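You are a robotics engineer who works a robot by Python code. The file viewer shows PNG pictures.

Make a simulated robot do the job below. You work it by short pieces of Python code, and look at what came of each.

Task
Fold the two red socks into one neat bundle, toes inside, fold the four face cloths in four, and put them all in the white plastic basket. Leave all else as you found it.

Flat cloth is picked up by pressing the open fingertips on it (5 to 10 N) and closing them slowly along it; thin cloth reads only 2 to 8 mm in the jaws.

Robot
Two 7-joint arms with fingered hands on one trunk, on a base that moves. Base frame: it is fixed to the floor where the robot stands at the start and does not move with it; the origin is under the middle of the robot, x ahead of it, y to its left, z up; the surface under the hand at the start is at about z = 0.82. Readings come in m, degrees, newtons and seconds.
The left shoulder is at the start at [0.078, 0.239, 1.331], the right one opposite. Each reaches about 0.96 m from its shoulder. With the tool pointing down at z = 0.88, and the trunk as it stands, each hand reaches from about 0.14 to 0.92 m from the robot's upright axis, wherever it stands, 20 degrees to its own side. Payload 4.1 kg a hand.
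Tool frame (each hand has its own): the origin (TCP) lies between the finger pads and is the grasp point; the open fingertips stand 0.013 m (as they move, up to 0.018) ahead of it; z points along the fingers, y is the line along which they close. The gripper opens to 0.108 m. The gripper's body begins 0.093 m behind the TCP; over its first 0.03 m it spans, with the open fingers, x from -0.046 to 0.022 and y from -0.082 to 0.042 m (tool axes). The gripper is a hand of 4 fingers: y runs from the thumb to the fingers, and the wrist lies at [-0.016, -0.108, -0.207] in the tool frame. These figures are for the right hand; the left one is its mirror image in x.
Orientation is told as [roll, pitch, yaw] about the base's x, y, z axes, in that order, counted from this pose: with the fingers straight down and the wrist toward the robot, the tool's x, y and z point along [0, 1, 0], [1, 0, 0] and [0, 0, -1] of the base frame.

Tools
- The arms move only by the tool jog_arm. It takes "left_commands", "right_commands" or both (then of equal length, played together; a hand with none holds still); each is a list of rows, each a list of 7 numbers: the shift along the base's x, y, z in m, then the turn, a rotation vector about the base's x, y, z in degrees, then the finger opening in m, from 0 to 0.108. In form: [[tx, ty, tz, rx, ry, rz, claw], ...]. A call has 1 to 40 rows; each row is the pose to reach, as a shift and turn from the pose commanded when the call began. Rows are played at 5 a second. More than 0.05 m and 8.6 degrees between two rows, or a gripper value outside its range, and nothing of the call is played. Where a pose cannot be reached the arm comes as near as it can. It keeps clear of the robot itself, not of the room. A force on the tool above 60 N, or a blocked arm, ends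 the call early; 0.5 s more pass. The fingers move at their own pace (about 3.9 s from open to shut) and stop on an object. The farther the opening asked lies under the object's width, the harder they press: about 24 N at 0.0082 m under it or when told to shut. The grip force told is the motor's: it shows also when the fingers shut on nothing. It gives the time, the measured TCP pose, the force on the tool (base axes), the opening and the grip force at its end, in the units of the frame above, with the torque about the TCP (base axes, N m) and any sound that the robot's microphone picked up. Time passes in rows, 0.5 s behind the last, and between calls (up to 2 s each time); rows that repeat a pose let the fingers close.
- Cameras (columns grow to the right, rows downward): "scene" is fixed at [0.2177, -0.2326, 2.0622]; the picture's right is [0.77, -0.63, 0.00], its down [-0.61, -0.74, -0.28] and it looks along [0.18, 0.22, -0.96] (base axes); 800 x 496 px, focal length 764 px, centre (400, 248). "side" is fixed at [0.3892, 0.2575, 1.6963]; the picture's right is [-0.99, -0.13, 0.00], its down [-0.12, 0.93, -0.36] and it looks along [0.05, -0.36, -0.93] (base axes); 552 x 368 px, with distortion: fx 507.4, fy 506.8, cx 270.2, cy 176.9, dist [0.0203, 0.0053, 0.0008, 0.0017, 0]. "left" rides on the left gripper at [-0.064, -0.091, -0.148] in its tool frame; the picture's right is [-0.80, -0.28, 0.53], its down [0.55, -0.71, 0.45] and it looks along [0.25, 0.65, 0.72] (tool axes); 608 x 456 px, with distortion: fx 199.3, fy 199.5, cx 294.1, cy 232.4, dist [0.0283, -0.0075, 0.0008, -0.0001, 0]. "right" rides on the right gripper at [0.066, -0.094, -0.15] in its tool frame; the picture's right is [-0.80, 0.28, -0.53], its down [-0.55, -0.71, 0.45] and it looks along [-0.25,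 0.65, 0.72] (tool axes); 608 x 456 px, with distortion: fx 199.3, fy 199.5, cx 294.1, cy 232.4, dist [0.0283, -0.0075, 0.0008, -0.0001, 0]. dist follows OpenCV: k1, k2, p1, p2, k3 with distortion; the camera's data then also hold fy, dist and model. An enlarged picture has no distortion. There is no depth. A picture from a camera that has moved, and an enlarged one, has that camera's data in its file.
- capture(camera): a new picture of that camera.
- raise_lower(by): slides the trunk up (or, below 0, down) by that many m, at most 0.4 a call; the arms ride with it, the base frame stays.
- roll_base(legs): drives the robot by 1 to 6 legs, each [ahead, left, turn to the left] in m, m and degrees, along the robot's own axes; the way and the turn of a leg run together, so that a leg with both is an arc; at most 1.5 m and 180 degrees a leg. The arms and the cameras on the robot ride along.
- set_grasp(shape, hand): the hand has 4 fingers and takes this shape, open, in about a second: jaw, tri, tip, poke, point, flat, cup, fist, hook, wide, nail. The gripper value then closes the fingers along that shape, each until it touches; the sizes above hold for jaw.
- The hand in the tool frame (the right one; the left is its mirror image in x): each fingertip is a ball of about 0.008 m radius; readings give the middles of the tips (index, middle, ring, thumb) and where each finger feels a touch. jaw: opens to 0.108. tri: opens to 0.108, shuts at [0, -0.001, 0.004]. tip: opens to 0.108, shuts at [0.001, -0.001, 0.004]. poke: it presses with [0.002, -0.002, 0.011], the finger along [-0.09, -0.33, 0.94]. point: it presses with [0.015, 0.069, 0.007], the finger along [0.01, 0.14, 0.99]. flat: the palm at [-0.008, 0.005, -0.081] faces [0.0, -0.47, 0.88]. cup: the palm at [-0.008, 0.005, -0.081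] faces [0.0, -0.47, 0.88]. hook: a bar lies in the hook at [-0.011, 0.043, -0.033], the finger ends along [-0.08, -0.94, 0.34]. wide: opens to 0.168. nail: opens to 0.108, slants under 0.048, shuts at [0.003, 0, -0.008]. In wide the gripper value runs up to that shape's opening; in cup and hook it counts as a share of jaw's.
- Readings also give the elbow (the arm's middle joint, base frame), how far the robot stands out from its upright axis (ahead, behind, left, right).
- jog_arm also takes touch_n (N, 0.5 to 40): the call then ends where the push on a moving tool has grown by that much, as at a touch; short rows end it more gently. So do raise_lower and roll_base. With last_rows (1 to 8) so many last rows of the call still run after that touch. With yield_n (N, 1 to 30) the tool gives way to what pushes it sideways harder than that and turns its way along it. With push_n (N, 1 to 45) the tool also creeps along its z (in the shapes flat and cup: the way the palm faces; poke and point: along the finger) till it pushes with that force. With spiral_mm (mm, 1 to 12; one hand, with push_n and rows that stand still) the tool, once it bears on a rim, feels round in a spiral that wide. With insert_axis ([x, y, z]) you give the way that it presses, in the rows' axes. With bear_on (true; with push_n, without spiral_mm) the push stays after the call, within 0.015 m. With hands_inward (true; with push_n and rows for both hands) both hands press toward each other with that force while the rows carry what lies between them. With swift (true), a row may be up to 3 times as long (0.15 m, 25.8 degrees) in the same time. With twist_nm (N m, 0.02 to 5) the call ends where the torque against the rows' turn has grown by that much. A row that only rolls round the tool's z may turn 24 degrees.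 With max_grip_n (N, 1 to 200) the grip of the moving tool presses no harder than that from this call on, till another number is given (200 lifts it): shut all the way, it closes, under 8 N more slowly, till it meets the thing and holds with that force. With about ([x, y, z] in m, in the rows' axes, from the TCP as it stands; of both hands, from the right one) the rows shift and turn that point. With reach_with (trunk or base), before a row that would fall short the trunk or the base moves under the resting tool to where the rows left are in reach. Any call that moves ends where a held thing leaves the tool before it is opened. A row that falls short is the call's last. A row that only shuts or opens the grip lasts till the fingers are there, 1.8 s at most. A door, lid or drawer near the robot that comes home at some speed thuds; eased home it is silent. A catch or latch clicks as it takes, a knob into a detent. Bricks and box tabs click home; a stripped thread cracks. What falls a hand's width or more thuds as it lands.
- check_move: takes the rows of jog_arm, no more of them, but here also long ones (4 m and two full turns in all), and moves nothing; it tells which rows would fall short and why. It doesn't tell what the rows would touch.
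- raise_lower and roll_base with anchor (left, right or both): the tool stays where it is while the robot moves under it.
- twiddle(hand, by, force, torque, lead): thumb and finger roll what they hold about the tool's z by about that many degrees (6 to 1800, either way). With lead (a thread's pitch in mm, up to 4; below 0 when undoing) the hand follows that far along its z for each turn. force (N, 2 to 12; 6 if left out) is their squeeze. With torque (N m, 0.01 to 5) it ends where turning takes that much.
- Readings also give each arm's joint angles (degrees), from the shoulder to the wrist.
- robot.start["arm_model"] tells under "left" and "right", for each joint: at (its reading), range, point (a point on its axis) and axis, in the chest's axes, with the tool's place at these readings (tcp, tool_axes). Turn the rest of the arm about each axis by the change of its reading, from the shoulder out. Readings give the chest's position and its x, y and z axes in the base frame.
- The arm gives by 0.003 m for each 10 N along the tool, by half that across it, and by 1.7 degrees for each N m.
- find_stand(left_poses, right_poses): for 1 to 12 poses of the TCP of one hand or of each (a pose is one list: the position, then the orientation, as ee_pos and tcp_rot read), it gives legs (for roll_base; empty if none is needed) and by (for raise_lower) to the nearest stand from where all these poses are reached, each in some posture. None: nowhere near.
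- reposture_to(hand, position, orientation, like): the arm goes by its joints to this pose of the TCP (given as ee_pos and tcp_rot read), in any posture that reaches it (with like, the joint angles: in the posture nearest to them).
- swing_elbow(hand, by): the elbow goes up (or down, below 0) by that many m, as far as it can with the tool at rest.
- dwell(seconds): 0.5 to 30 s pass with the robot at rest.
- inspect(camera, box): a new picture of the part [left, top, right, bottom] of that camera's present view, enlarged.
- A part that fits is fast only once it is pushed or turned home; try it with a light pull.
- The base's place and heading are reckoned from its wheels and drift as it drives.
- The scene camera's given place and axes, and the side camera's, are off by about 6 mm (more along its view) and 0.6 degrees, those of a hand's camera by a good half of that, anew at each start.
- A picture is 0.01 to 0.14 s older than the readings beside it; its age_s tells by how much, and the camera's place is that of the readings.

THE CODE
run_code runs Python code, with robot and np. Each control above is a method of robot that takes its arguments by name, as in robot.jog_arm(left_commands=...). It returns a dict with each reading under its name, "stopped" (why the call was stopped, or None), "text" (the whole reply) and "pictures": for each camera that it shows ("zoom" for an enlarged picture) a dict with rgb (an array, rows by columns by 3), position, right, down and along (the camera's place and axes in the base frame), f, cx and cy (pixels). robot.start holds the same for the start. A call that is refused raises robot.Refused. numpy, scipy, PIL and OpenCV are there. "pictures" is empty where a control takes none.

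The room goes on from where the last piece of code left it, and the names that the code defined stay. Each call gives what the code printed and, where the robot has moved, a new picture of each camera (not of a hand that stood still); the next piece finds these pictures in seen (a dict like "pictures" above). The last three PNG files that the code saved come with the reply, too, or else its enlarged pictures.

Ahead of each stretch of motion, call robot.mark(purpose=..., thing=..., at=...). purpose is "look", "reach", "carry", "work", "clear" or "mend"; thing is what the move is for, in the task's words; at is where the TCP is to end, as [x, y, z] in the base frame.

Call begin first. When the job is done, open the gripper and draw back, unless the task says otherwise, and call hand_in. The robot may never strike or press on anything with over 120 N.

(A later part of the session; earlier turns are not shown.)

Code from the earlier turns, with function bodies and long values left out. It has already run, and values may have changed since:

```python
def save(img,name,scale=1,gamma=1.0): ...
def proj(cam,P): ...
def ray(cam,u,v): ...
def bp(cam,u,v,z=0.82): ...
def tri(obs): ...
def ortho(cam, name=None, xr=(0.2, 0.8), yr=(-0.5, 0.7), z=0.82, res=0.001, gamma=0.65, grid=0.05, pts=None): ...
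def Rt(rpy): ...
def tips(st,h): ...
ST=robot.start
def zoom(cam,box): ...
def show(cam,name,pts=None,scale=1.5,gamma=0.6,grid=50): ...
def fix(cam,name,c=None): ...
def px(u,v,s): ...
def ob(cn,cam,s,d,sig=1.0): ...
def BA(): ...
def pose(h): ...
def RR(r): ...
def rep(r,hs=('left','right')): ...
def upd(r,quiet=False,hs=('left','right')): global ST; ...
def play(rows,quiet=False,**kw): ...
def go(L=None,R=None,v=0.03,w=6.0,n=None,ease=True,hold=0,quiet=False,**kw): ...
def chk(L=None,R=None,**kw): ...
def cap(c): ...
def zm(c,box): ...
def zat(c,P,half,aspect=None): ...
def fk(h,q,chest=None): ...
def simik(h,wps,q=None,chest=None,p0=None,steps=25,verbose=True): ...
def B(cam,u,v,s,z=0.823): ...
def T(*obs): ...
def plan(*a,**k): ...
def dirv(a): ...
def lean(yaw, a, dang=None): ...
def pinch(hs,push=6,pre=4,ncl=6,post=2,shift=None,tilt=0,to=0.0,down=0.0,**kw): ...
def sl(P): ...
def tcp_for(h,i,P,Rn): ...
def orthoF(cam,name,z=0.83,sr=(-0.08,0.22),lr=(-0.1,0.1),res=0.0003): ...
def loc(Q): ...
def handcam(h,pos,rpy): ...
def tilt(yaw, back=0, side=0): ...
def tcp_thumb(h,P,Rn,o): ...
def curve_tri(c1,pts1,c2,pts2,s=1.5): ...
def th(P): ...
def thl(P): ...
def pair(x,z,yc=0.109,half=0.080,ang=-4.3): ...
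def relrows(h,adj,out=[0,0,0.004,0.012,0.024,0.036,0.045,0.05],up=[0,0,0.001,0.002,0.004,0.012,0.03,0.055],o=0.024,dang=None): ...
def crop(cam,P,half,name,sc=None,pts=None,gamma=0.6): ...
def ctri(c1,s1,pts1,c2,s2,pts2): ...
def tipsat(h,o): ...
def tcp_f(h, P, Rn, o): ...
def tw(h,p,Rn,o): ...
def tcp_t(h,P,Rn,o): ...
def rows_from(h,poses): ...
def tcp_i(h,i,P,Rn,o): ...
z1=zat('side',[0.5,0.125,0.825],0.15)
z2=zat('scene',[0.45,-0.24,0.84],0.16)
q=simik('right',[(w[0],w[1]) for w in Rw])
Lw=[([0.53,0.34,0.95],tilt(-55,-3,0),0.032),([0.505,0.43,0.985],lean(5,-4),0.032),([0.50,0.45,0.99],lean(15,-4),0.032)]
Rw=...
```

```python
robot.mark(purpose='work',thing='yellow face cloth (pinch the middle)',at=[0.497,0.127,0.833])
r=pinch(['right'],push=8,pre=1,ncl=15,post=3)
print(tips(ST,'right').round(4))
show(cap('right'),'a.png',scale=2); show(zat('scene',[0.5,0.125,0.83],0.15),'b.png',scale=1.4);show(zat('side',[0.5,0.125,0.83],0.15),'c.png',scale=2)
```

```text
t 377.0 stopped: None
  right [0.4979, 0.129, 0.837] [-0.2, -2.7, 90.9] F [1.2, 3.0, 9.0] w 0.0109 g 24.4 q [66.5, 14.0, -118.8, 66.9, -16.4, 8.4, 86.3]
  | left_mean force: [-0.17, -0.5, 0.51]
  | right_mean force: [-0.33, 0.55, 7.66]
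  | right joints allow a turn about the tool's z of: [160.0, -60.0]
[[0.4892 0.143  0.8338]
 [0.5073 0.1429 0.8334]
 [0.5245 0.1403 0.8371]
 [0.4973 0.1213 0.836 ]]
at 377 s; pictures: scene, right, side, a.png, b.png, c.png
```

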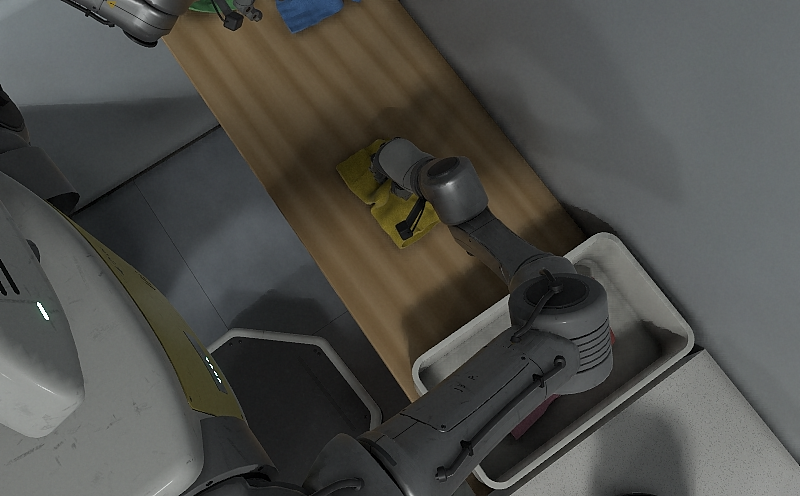

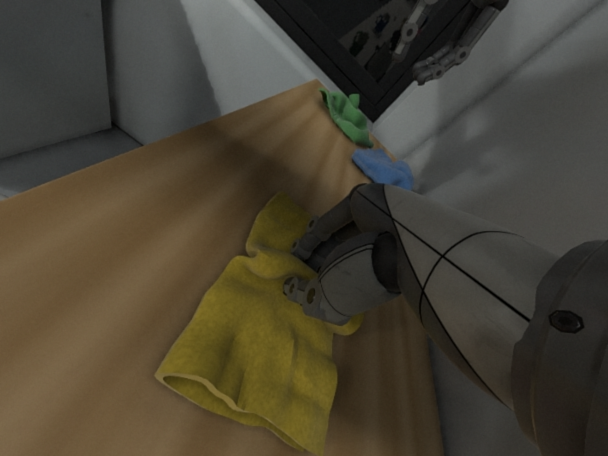

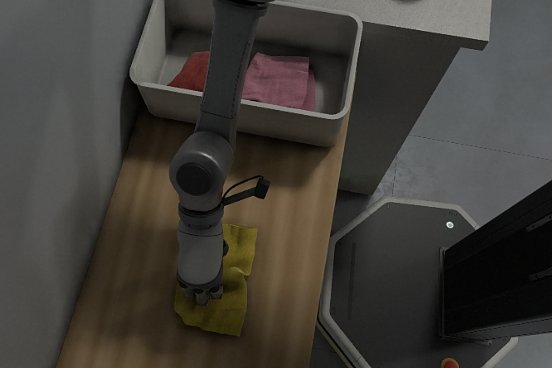

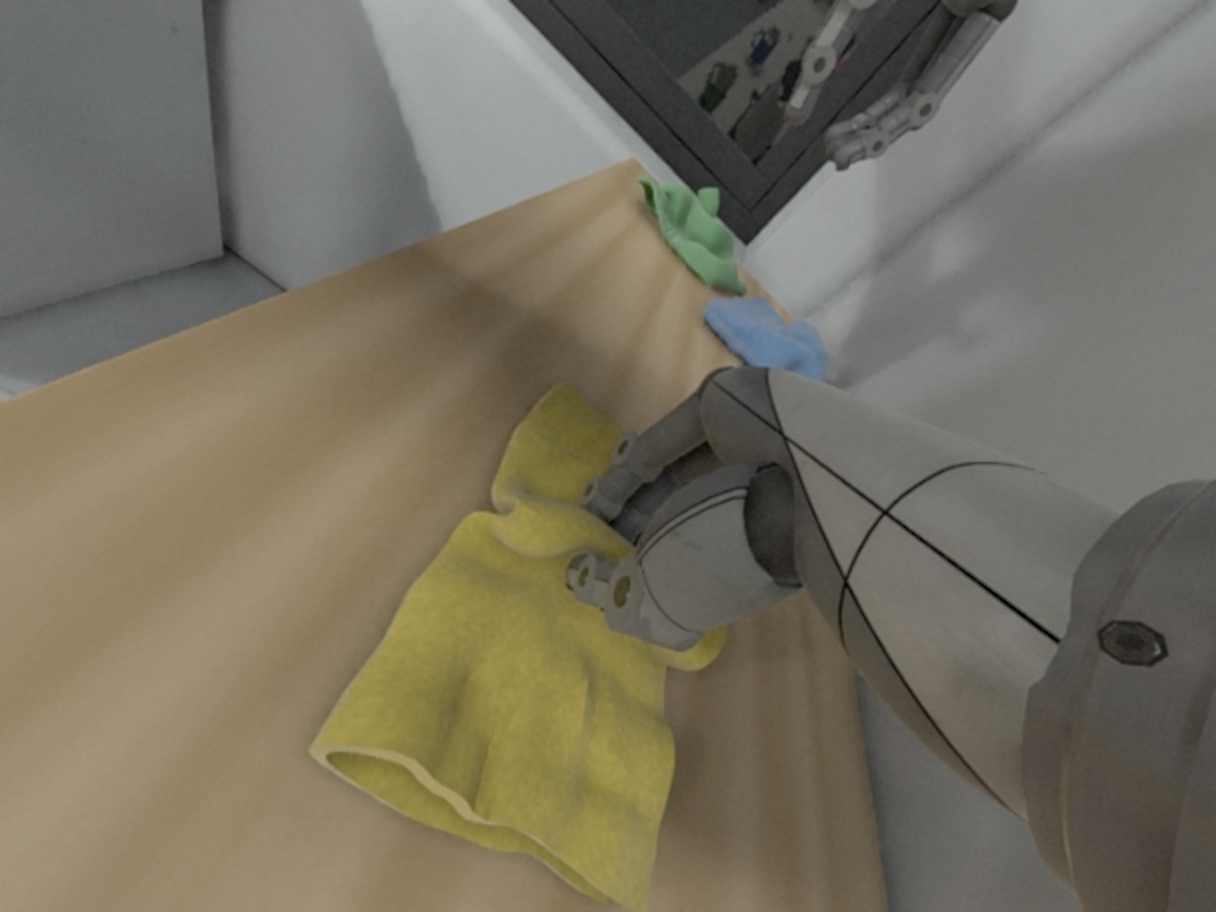

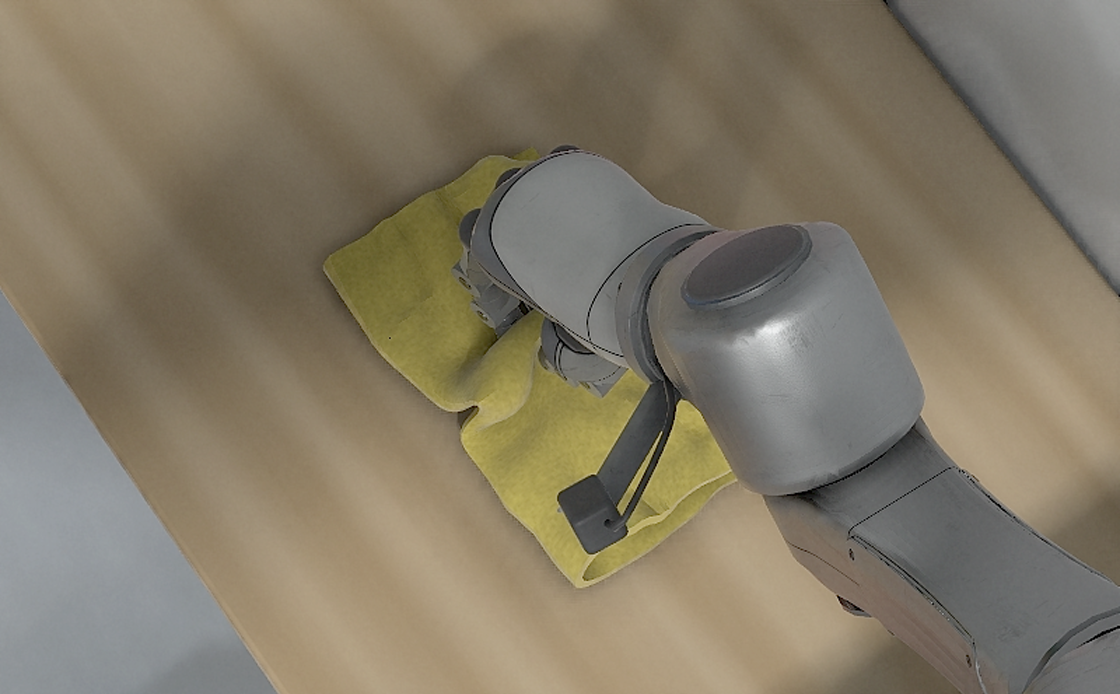

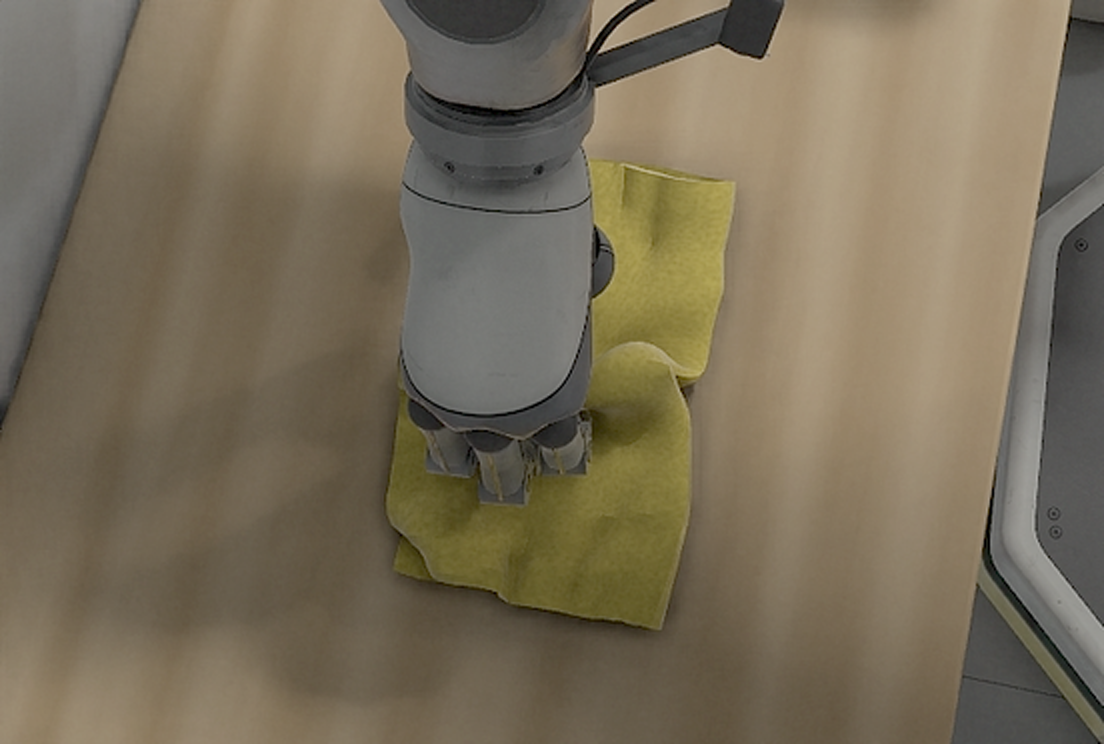

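```python
robot.mark(purpose='carry',thing='yellow face cloth (folded in four) to the white basket',at=[0.478,-0.25,0.87])
r=go(R=[([0.498,0.129,0.90],lean(91,-2)),([0.499,0.127,0.97],lean(90,0)),([0.503,0.085,1.06],lean(78,0))],v=0.018,w=4)
show(cap('right'),'a.png',scale=2); show(zat('scene',[0.5,0.085,1.0],0.15),'b.png',scale=1.4);show(cap('left'),'c.png',scale=2)
```

```text
t 380.5 stopped: None
  right [0.502, 0.083, 1.0564] [0.3, 0.4, 78.2] F [0.0, -0.7, -1.5] w 0.0077 g 24.2 q [99.7, 29.1, -128.5, 105.3, -6.6, -7.0, 106.5]
  | right joints allow a turn about the tool's z of: [130.0, -200.0]
at 382 s; pictures: scene, right, side, a.png, b.png, c.png
```

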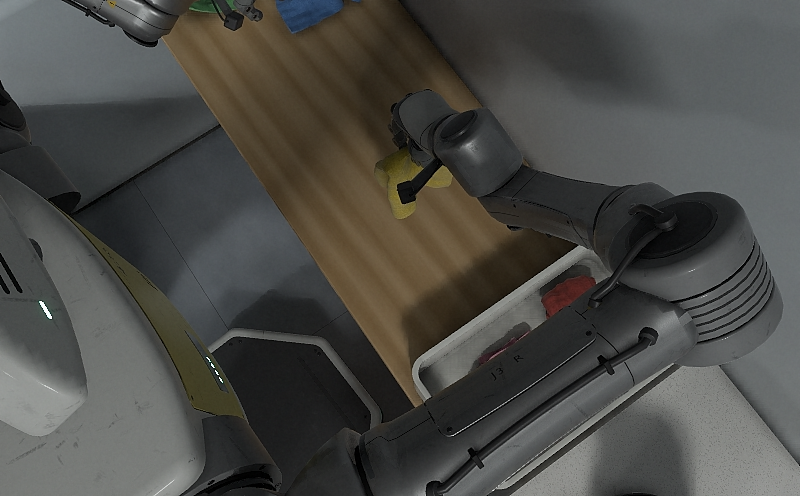

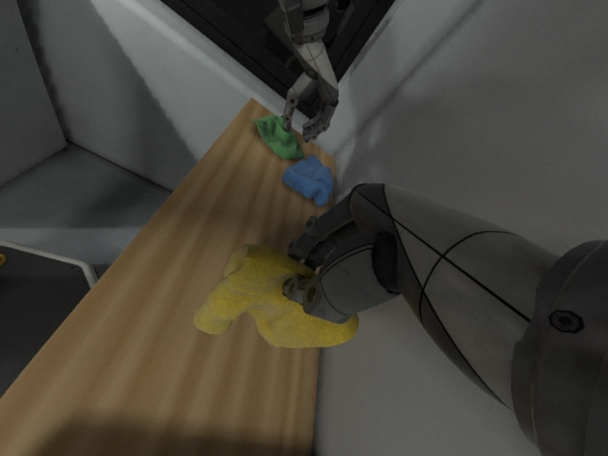

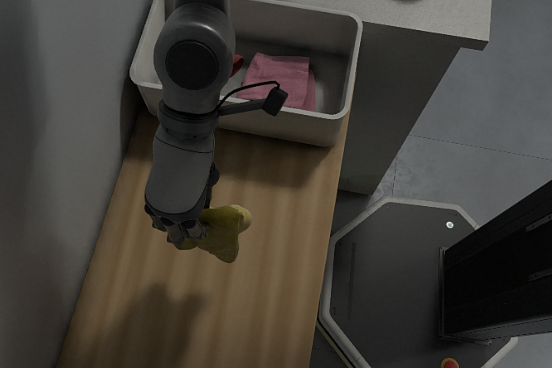

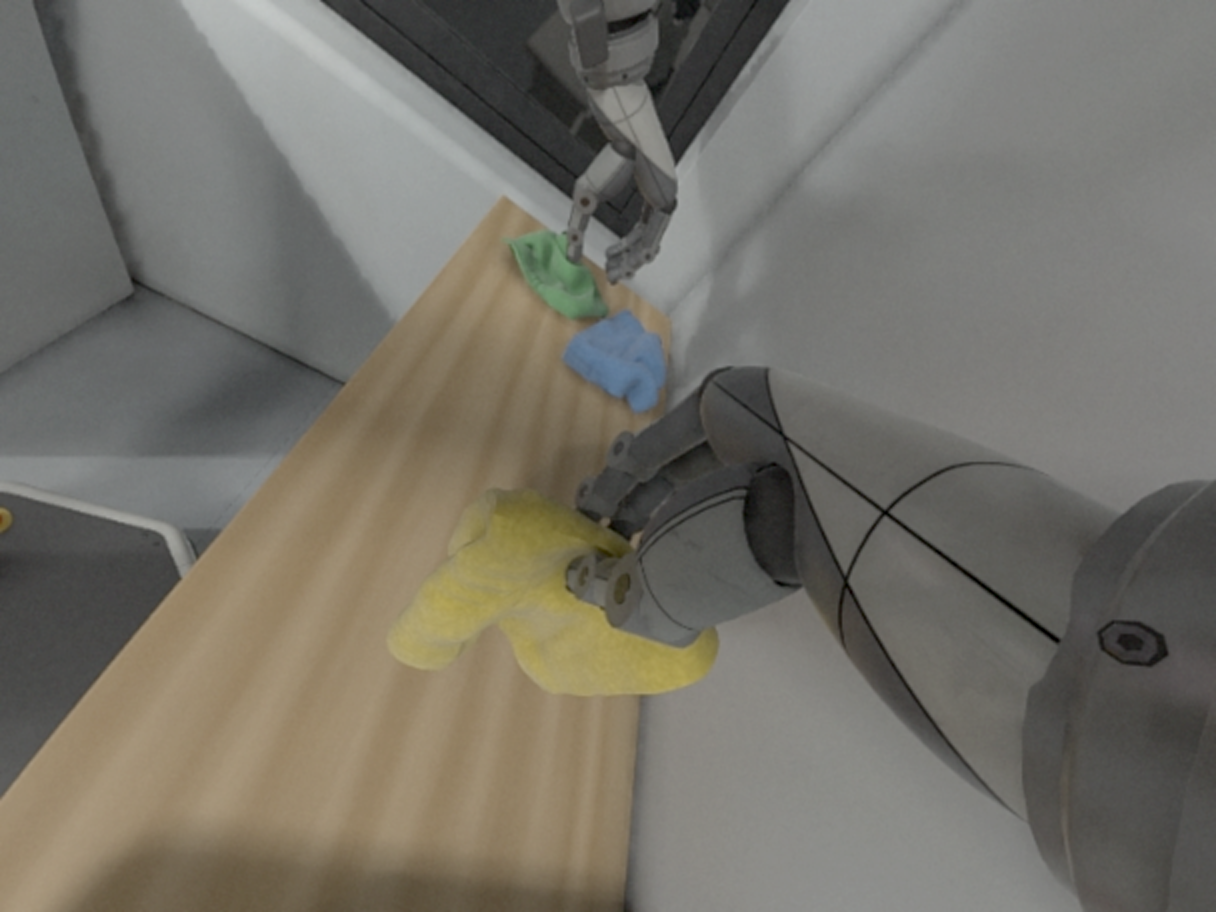

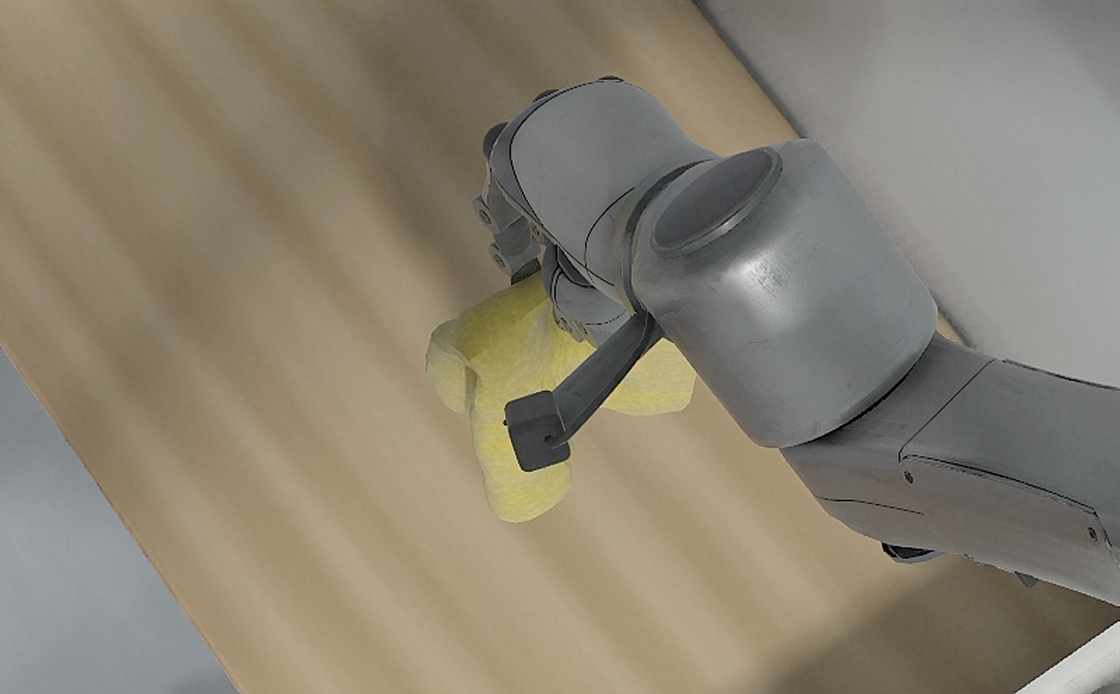

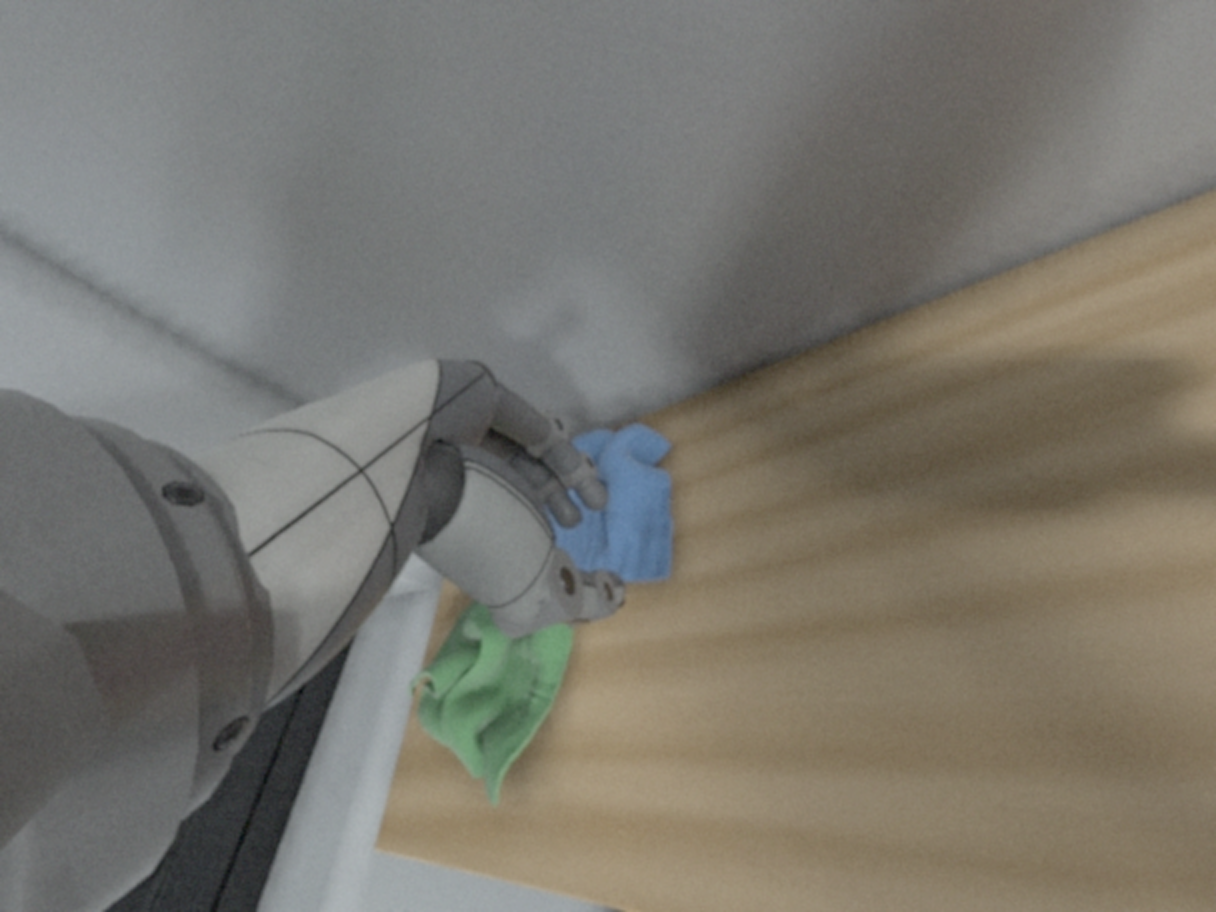

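```python
zs=zat('side',[0.49,0.085,1.0],0.11); show(zs,'a.png',scale=2,gamma=0.55)
zr=zm('right',[170,200,410,380]); show(zr,'b.png',scale=1.8,gamma=0.6)
zc=zat('scene',[0.49,0.085,1.0],0.10); show(zc,'c.png',scale=1.4,gamma=0.9)
print(tips(ST,'right').round(4))
```

```text
[[0.4941 0.0977 1.0529]
 [0.5138 0.0946 1.0517]
 [0.5317 0.0866 1.0548]
 [0.4991 0.075  1.0542]]
at 382 s; pictures: a.png, b.png, c.png
```

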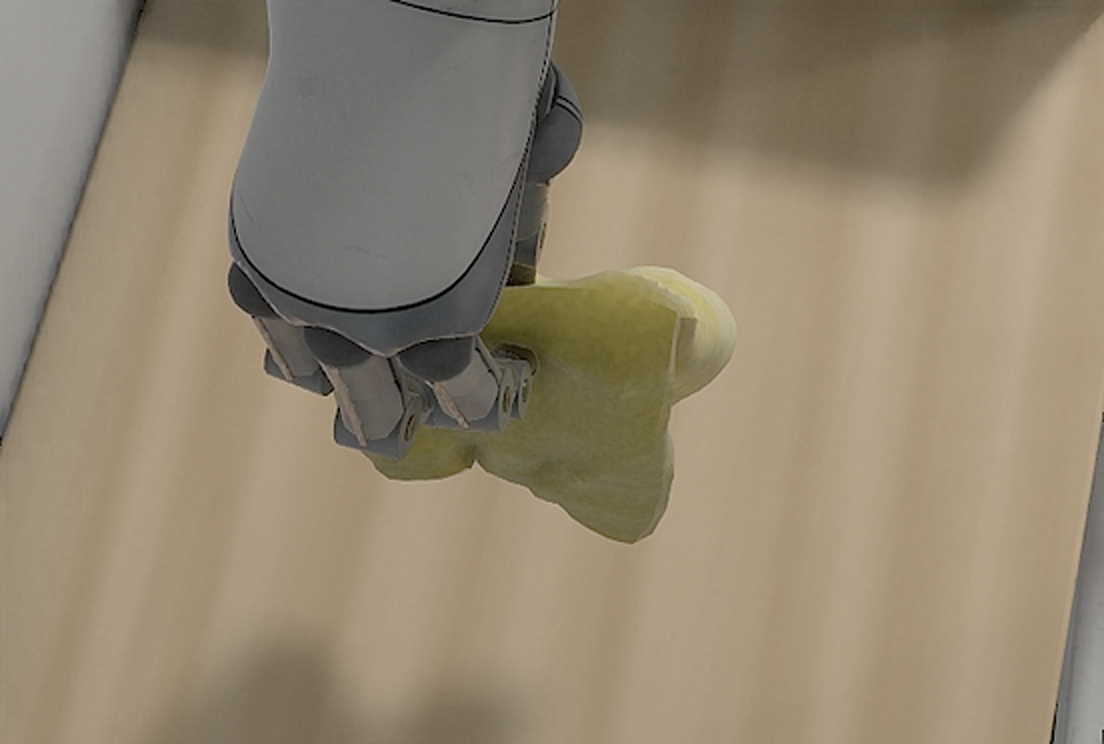

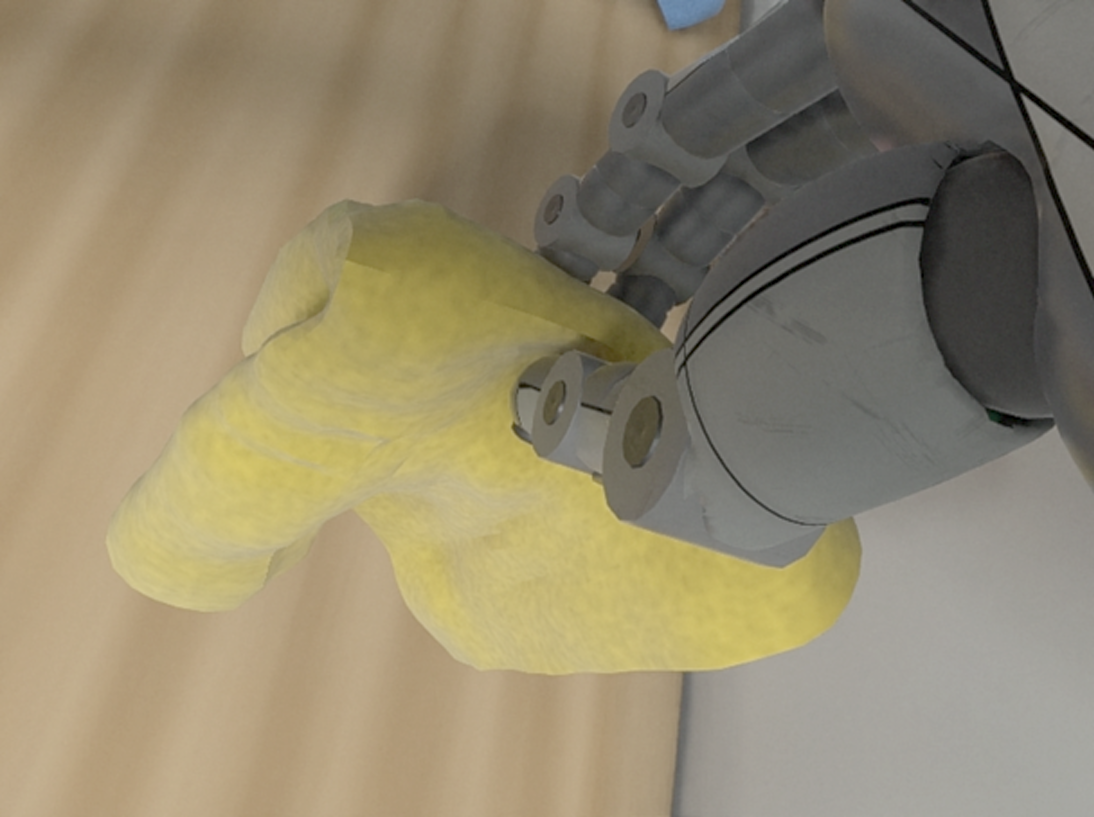

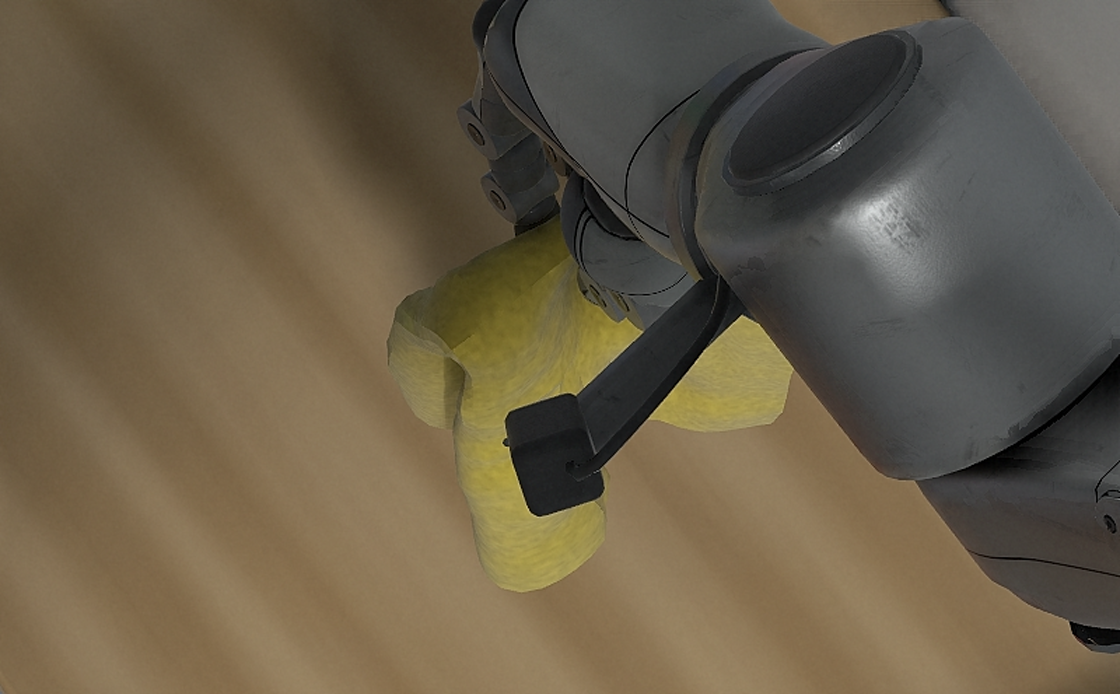

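```python
print('near lobe',T((zc,525,590,1.4),(zr,170,605,1.8)))
print('near lobe3',T((zc,525,590,1.4),(zr,170,605,1.8),(zs,720,320,2)))
print('ridge near end',T((zc,430,295,1.4),(zr,345,203,1.8),(zs,678,315,2)))
print('finger side corner',T((zc,430,425,1.4),(zs,635,540,2)))
ctri(zc,1.4,[(660,420),(700,430),(780,420),(793,375)],zr,1.8,[(360,510),(400,580),(480,668),(600,672),(740,662),(830,625),(860,560)])
lc=cap('left'); print(proj(lc,[0.5,0.085,1.0]))
```

```text
near lobe (array([0.4515, 0.0411, 0.9657]), np.float64(18.9))
near lobe3 (array([0.4523, 0.0454, 0.9464]), np.float64(21.3))
ridge near end (array([0.4478, 0.0873, 1.0832]), np.float64(17.2))
finger side corner (array([0.4656, 0.1161, 0.9141]), np.float64(1.8))
(660, 420) [0.515 0.066 0.938] 0.0
(700, 430) [0.527 0.061 0.923] 2.9
(780, 420) [0.61  0.1   0.712] 0.9
(793, 375) [0.539 0.038 0.994] 0.1
[2177.6521 -360.6186]
at 382 s; pictures: none, as the robot has not moved
```

```python
r=go(R=[([0.507,0.01,1.11],lean(62,2)),([0.495,-0.13,1.125],lean(28,8)),([0.465,-0.235,1.095],lean(2,10)),([0.40,-0.248,1.03],lean(-3,10)),([0.37,-0.249,1.005],lean(-4,10))],v=0.022,w=4.5)
zs=zat('side',[0.39,-0.25,0.92],0.13); show(zs,'a.png',scale=2,gamma=0.6)
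rc=cap('right'); show(rc,'b.png',scale=2,gamma=0.6)
zc=zat('scene',[0.39,-0.25,0.92],0.14); show(zc,'c.png',scale=1.4,gamma=0.7)
```

```text
t 387.3 stopped: None
  right [0.3703, -0.2493, 1.0049] [-0.4, 10.2, -3.9] F [-1.7, -1.1, 1.8] w 0.0042 g 23.8 q [81.0, 64.5, -145.3, 144.0, -2.1, -67.0, 136.4]
  | right joints allow a turn about the tool's z of: [0.0, -360.0]
at 388 s; pictures: scene, right, side, a.png, b.png, c.png
```

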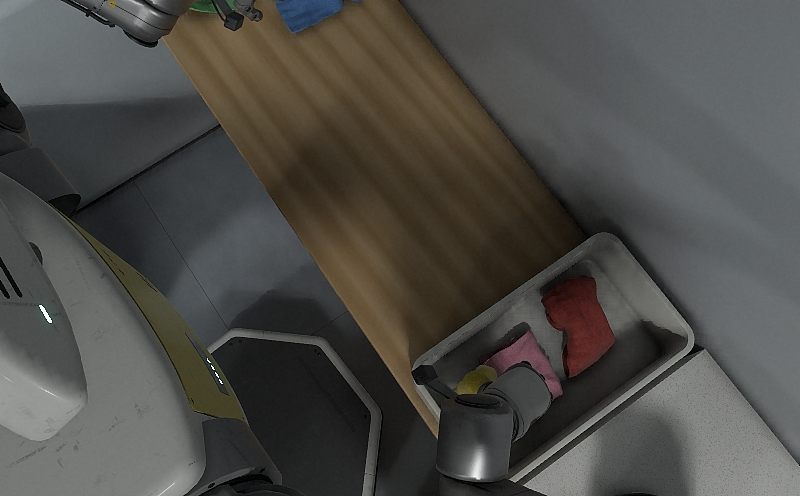

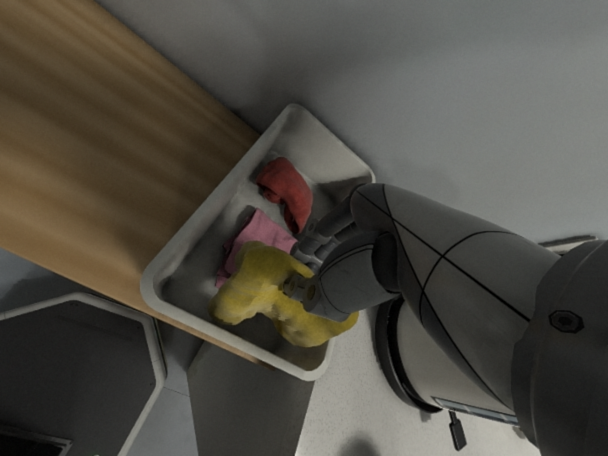

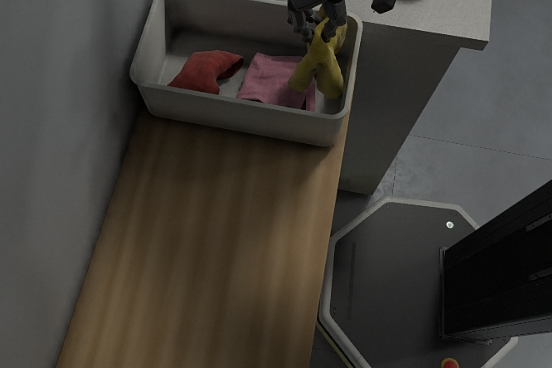

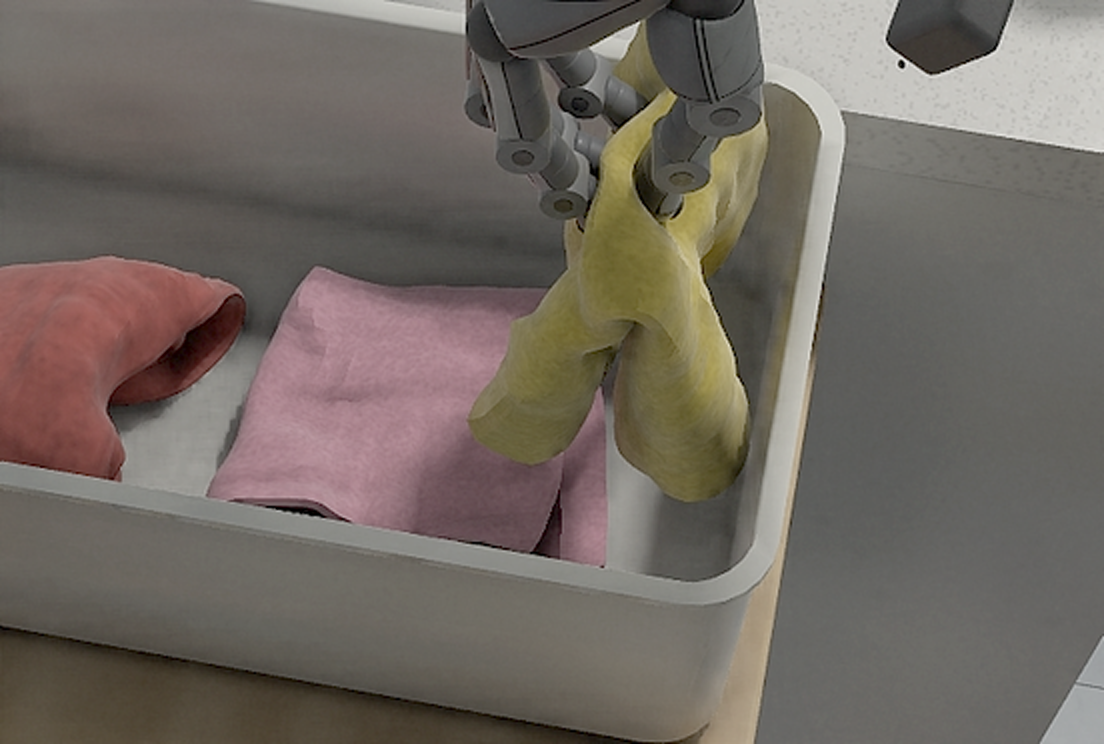

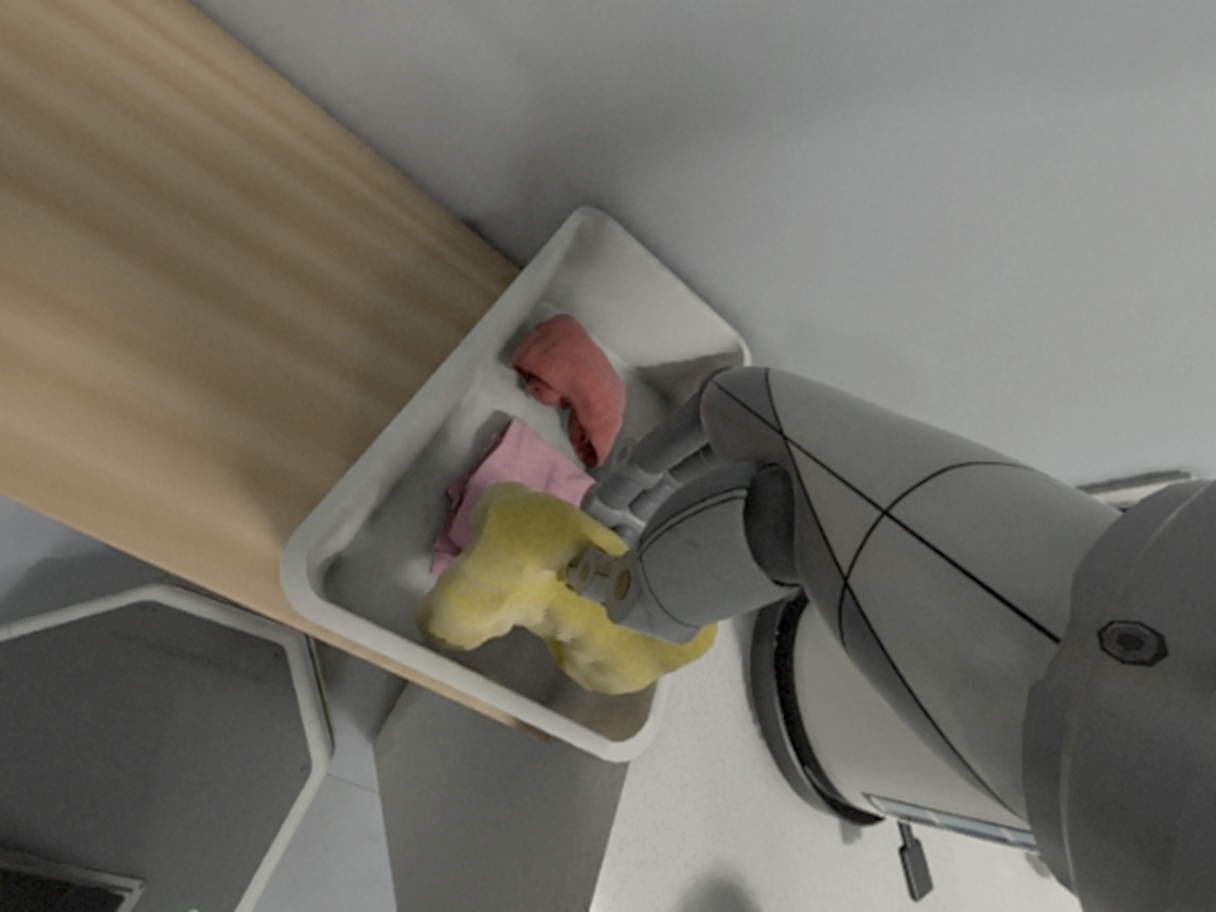

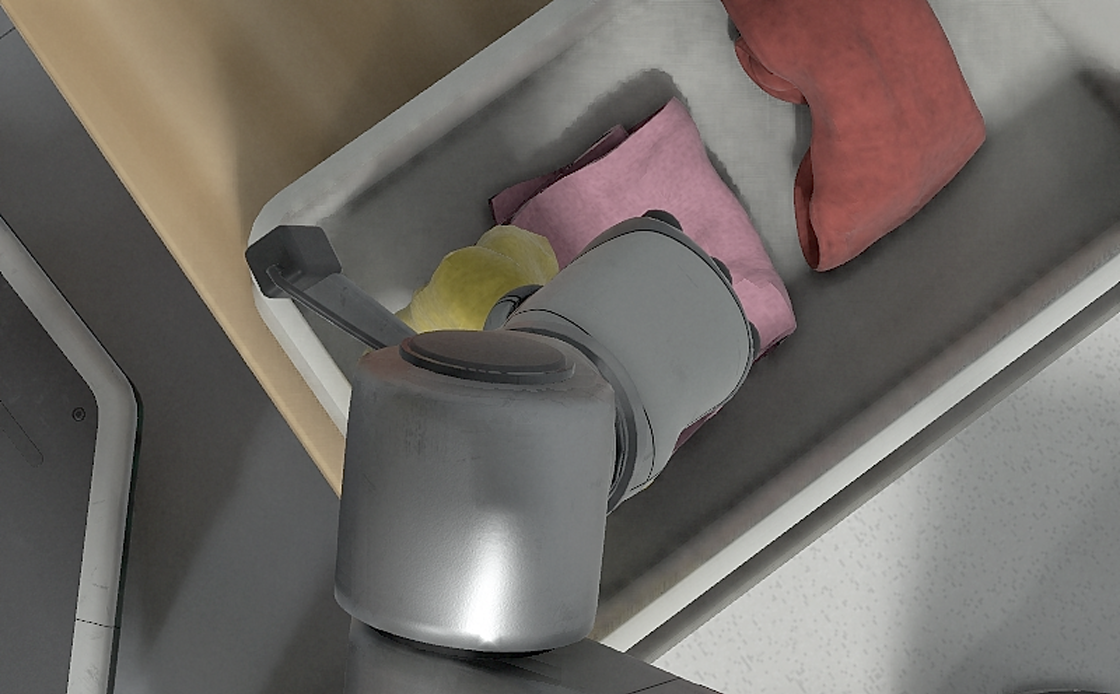

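```python
zr=zm('right',[170,200,410,380]); show(zr,'b.png',scale=1.8,gamma=0.6)
zs=zat('side',[0.37,-0.23,0.94],0.085); show(zs,'a.png',scale=2,gamma=0.6)
zc=zat('scene',[0.38,-0.22,0.92],0.07); show(zc,'c.png',scale=1.4,gamma=0.7)
print(tips(ST,'right').round(4))
```

```text
[[ 0.3799 -0.2426  0.999 ]
 [ 0.3796 -0.2589  0.9983]
 [ 0.3739 -0.2778  1.0043]
 [ 0.3623 -0.248   1.0043]]
at 388 s; pictures: b.png, a.png, c.png
```

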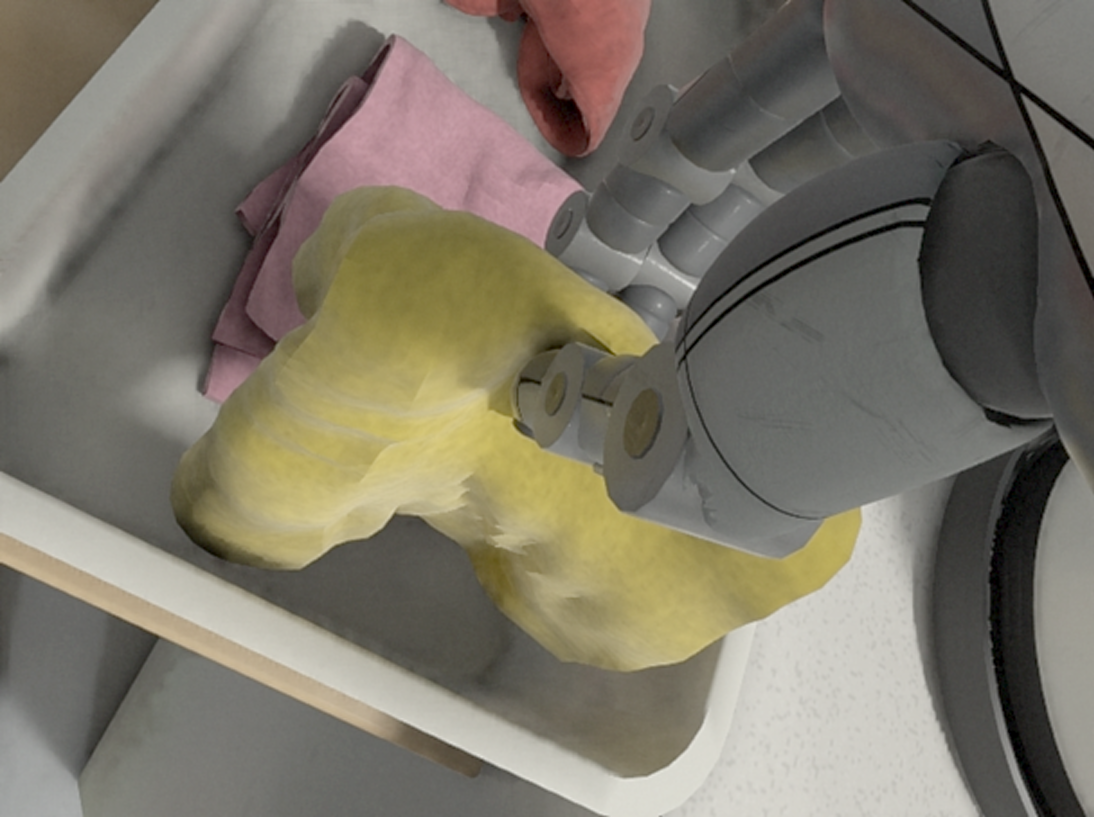

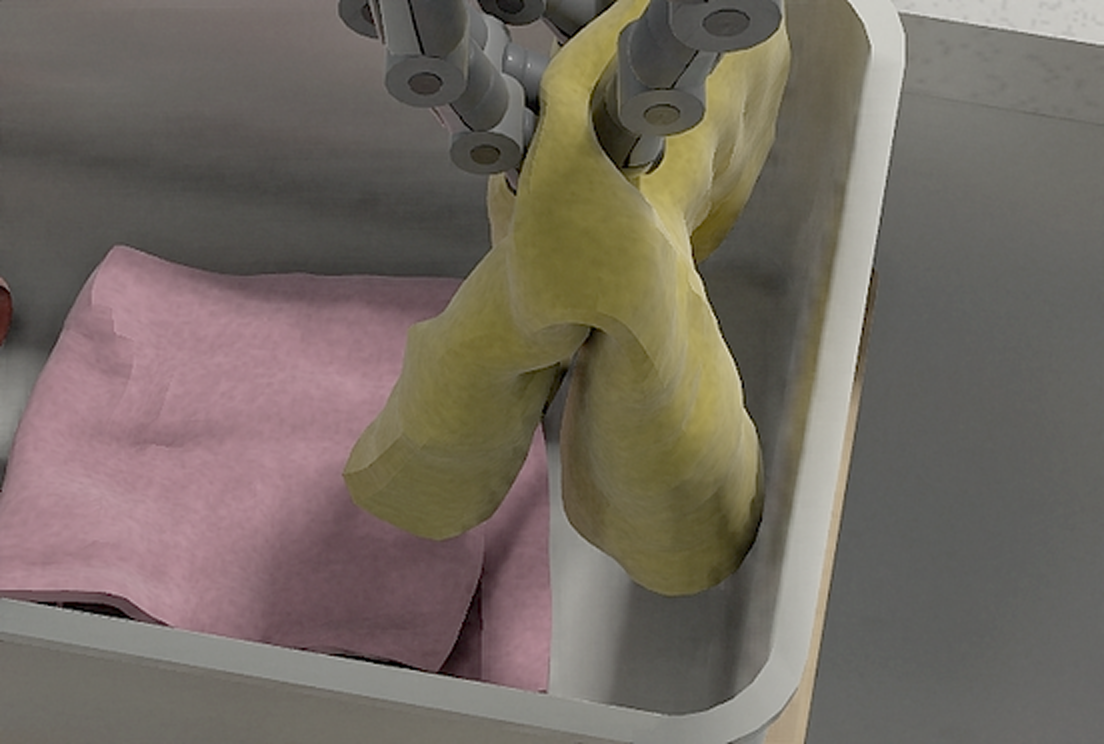

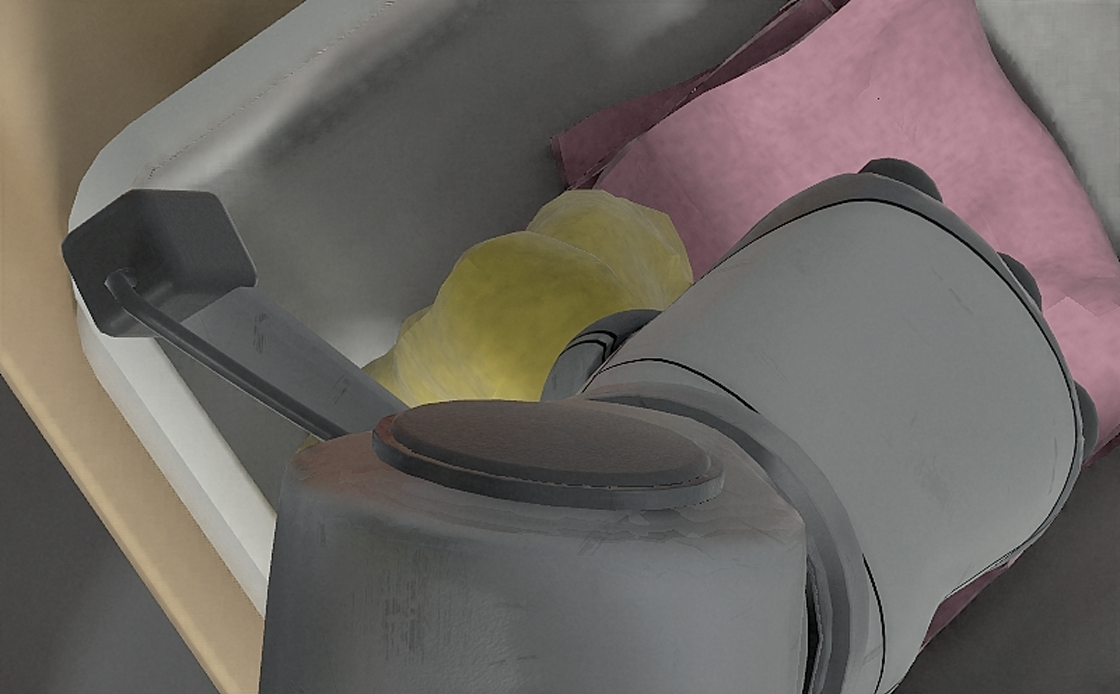

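```python
print('finger end'); ctri(zs,2,[(345,478),(400,525),(445,540),(490,520)],zc,1.4,[(528,228),(550,200),(590,188),(635,200),(670,215),(692,280)])
print('thumb end'); ctri(zs,2,[(565,515),(620,570),(680,595),(740,575),(762,500)],zr,1.8,[(300,330),(200,430),(172,490),(185,530),(240,562),(300,568),(350,540),(400,515)])
print('ridge end',T((zs,590,325,2),(zr,345,250,1.8)))
for z in (0.87,0.89,0.91): print(z,B(zs,440,520,2,z).round(3),B(zs,680,580,2,z).round(3))
```

```text
finger end
(345, 478) [ 0.415 -0.213  0.912] 0.0
(400, 525) [ 0.401 -0.198  0.919] 0.2
(445, 540) [ 0.391 -0.198  0.915] 1.8
(490, 520) [ 0.385 -0.197  0.929] 14.4
thumb end
(565, 515) [ 0.358 -0.306  0.75 ] 0.1
(620, 570) [ 0.341 -0.29   0.751] 0.2
(680, 595) [ 0.333 -0.203  0.892] 0.1
(740, 575) [ 0.32  -0.211  0.891] 2.4
(762, 500) [ 0.32  -0.206  0.935] 1.3
ridge end (array([ 0.3661, -0.1975,  1.0106]), np.float64(3.5))
0.87 [ 0.392 -0.229  0.87 ] [ 0.332 -0.22   0.87 ]
0.89 [ 0.392 -0.217  0.89 ] [ 0.333 -0.208  0.89 ]
0.91 [ 0.392 -0.206  0.91 ] [ 0.335 -0.197  0.91 ]
at 388 s; pictures: none, as the robot has not moved
```

```python
r=go(R=[([0.371,-0.249,0.96],lean(-4,14)),([0.378,-0.249,0.936],lean(-4,20)),([0.408,-0.251,0.922],lean(-4,26)),([0.445,-0.253,0.908],lean(-4,26)),([0.478,-0.255,0.892],lean(-4,17))],v=0.011,w=3)
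zs=zat('side',[0.44,-0.25,0.87],0.11); show(zs,'a.png',scale=2,gamma=0.6)
zr=zm('right',[130,200,430,425]); show(zr,'b.png',scale=1.8,gamma=0.6)
zc=zat('scene',[0.44,-0.25,0.87],0.12); show(zc,'c.png',scale=1.4,gamma=0.7)
```

```text
t 392.0 stopped: None
  right [0.4787, -0.2549, 0.8918] [0.2, 16.9, -4.3] F [-1.2, 0.1, 0.3] w 0.0028 g 24.3 q [65.9, 58.7, -122.2, 115.6, 18.4, -47.9, 116.9]
  | right joints allow a turn about the tool's z of: [100.0, -360.0]
at 393 s; pictures: scene, right, side, a.png, b.png, c.png
```

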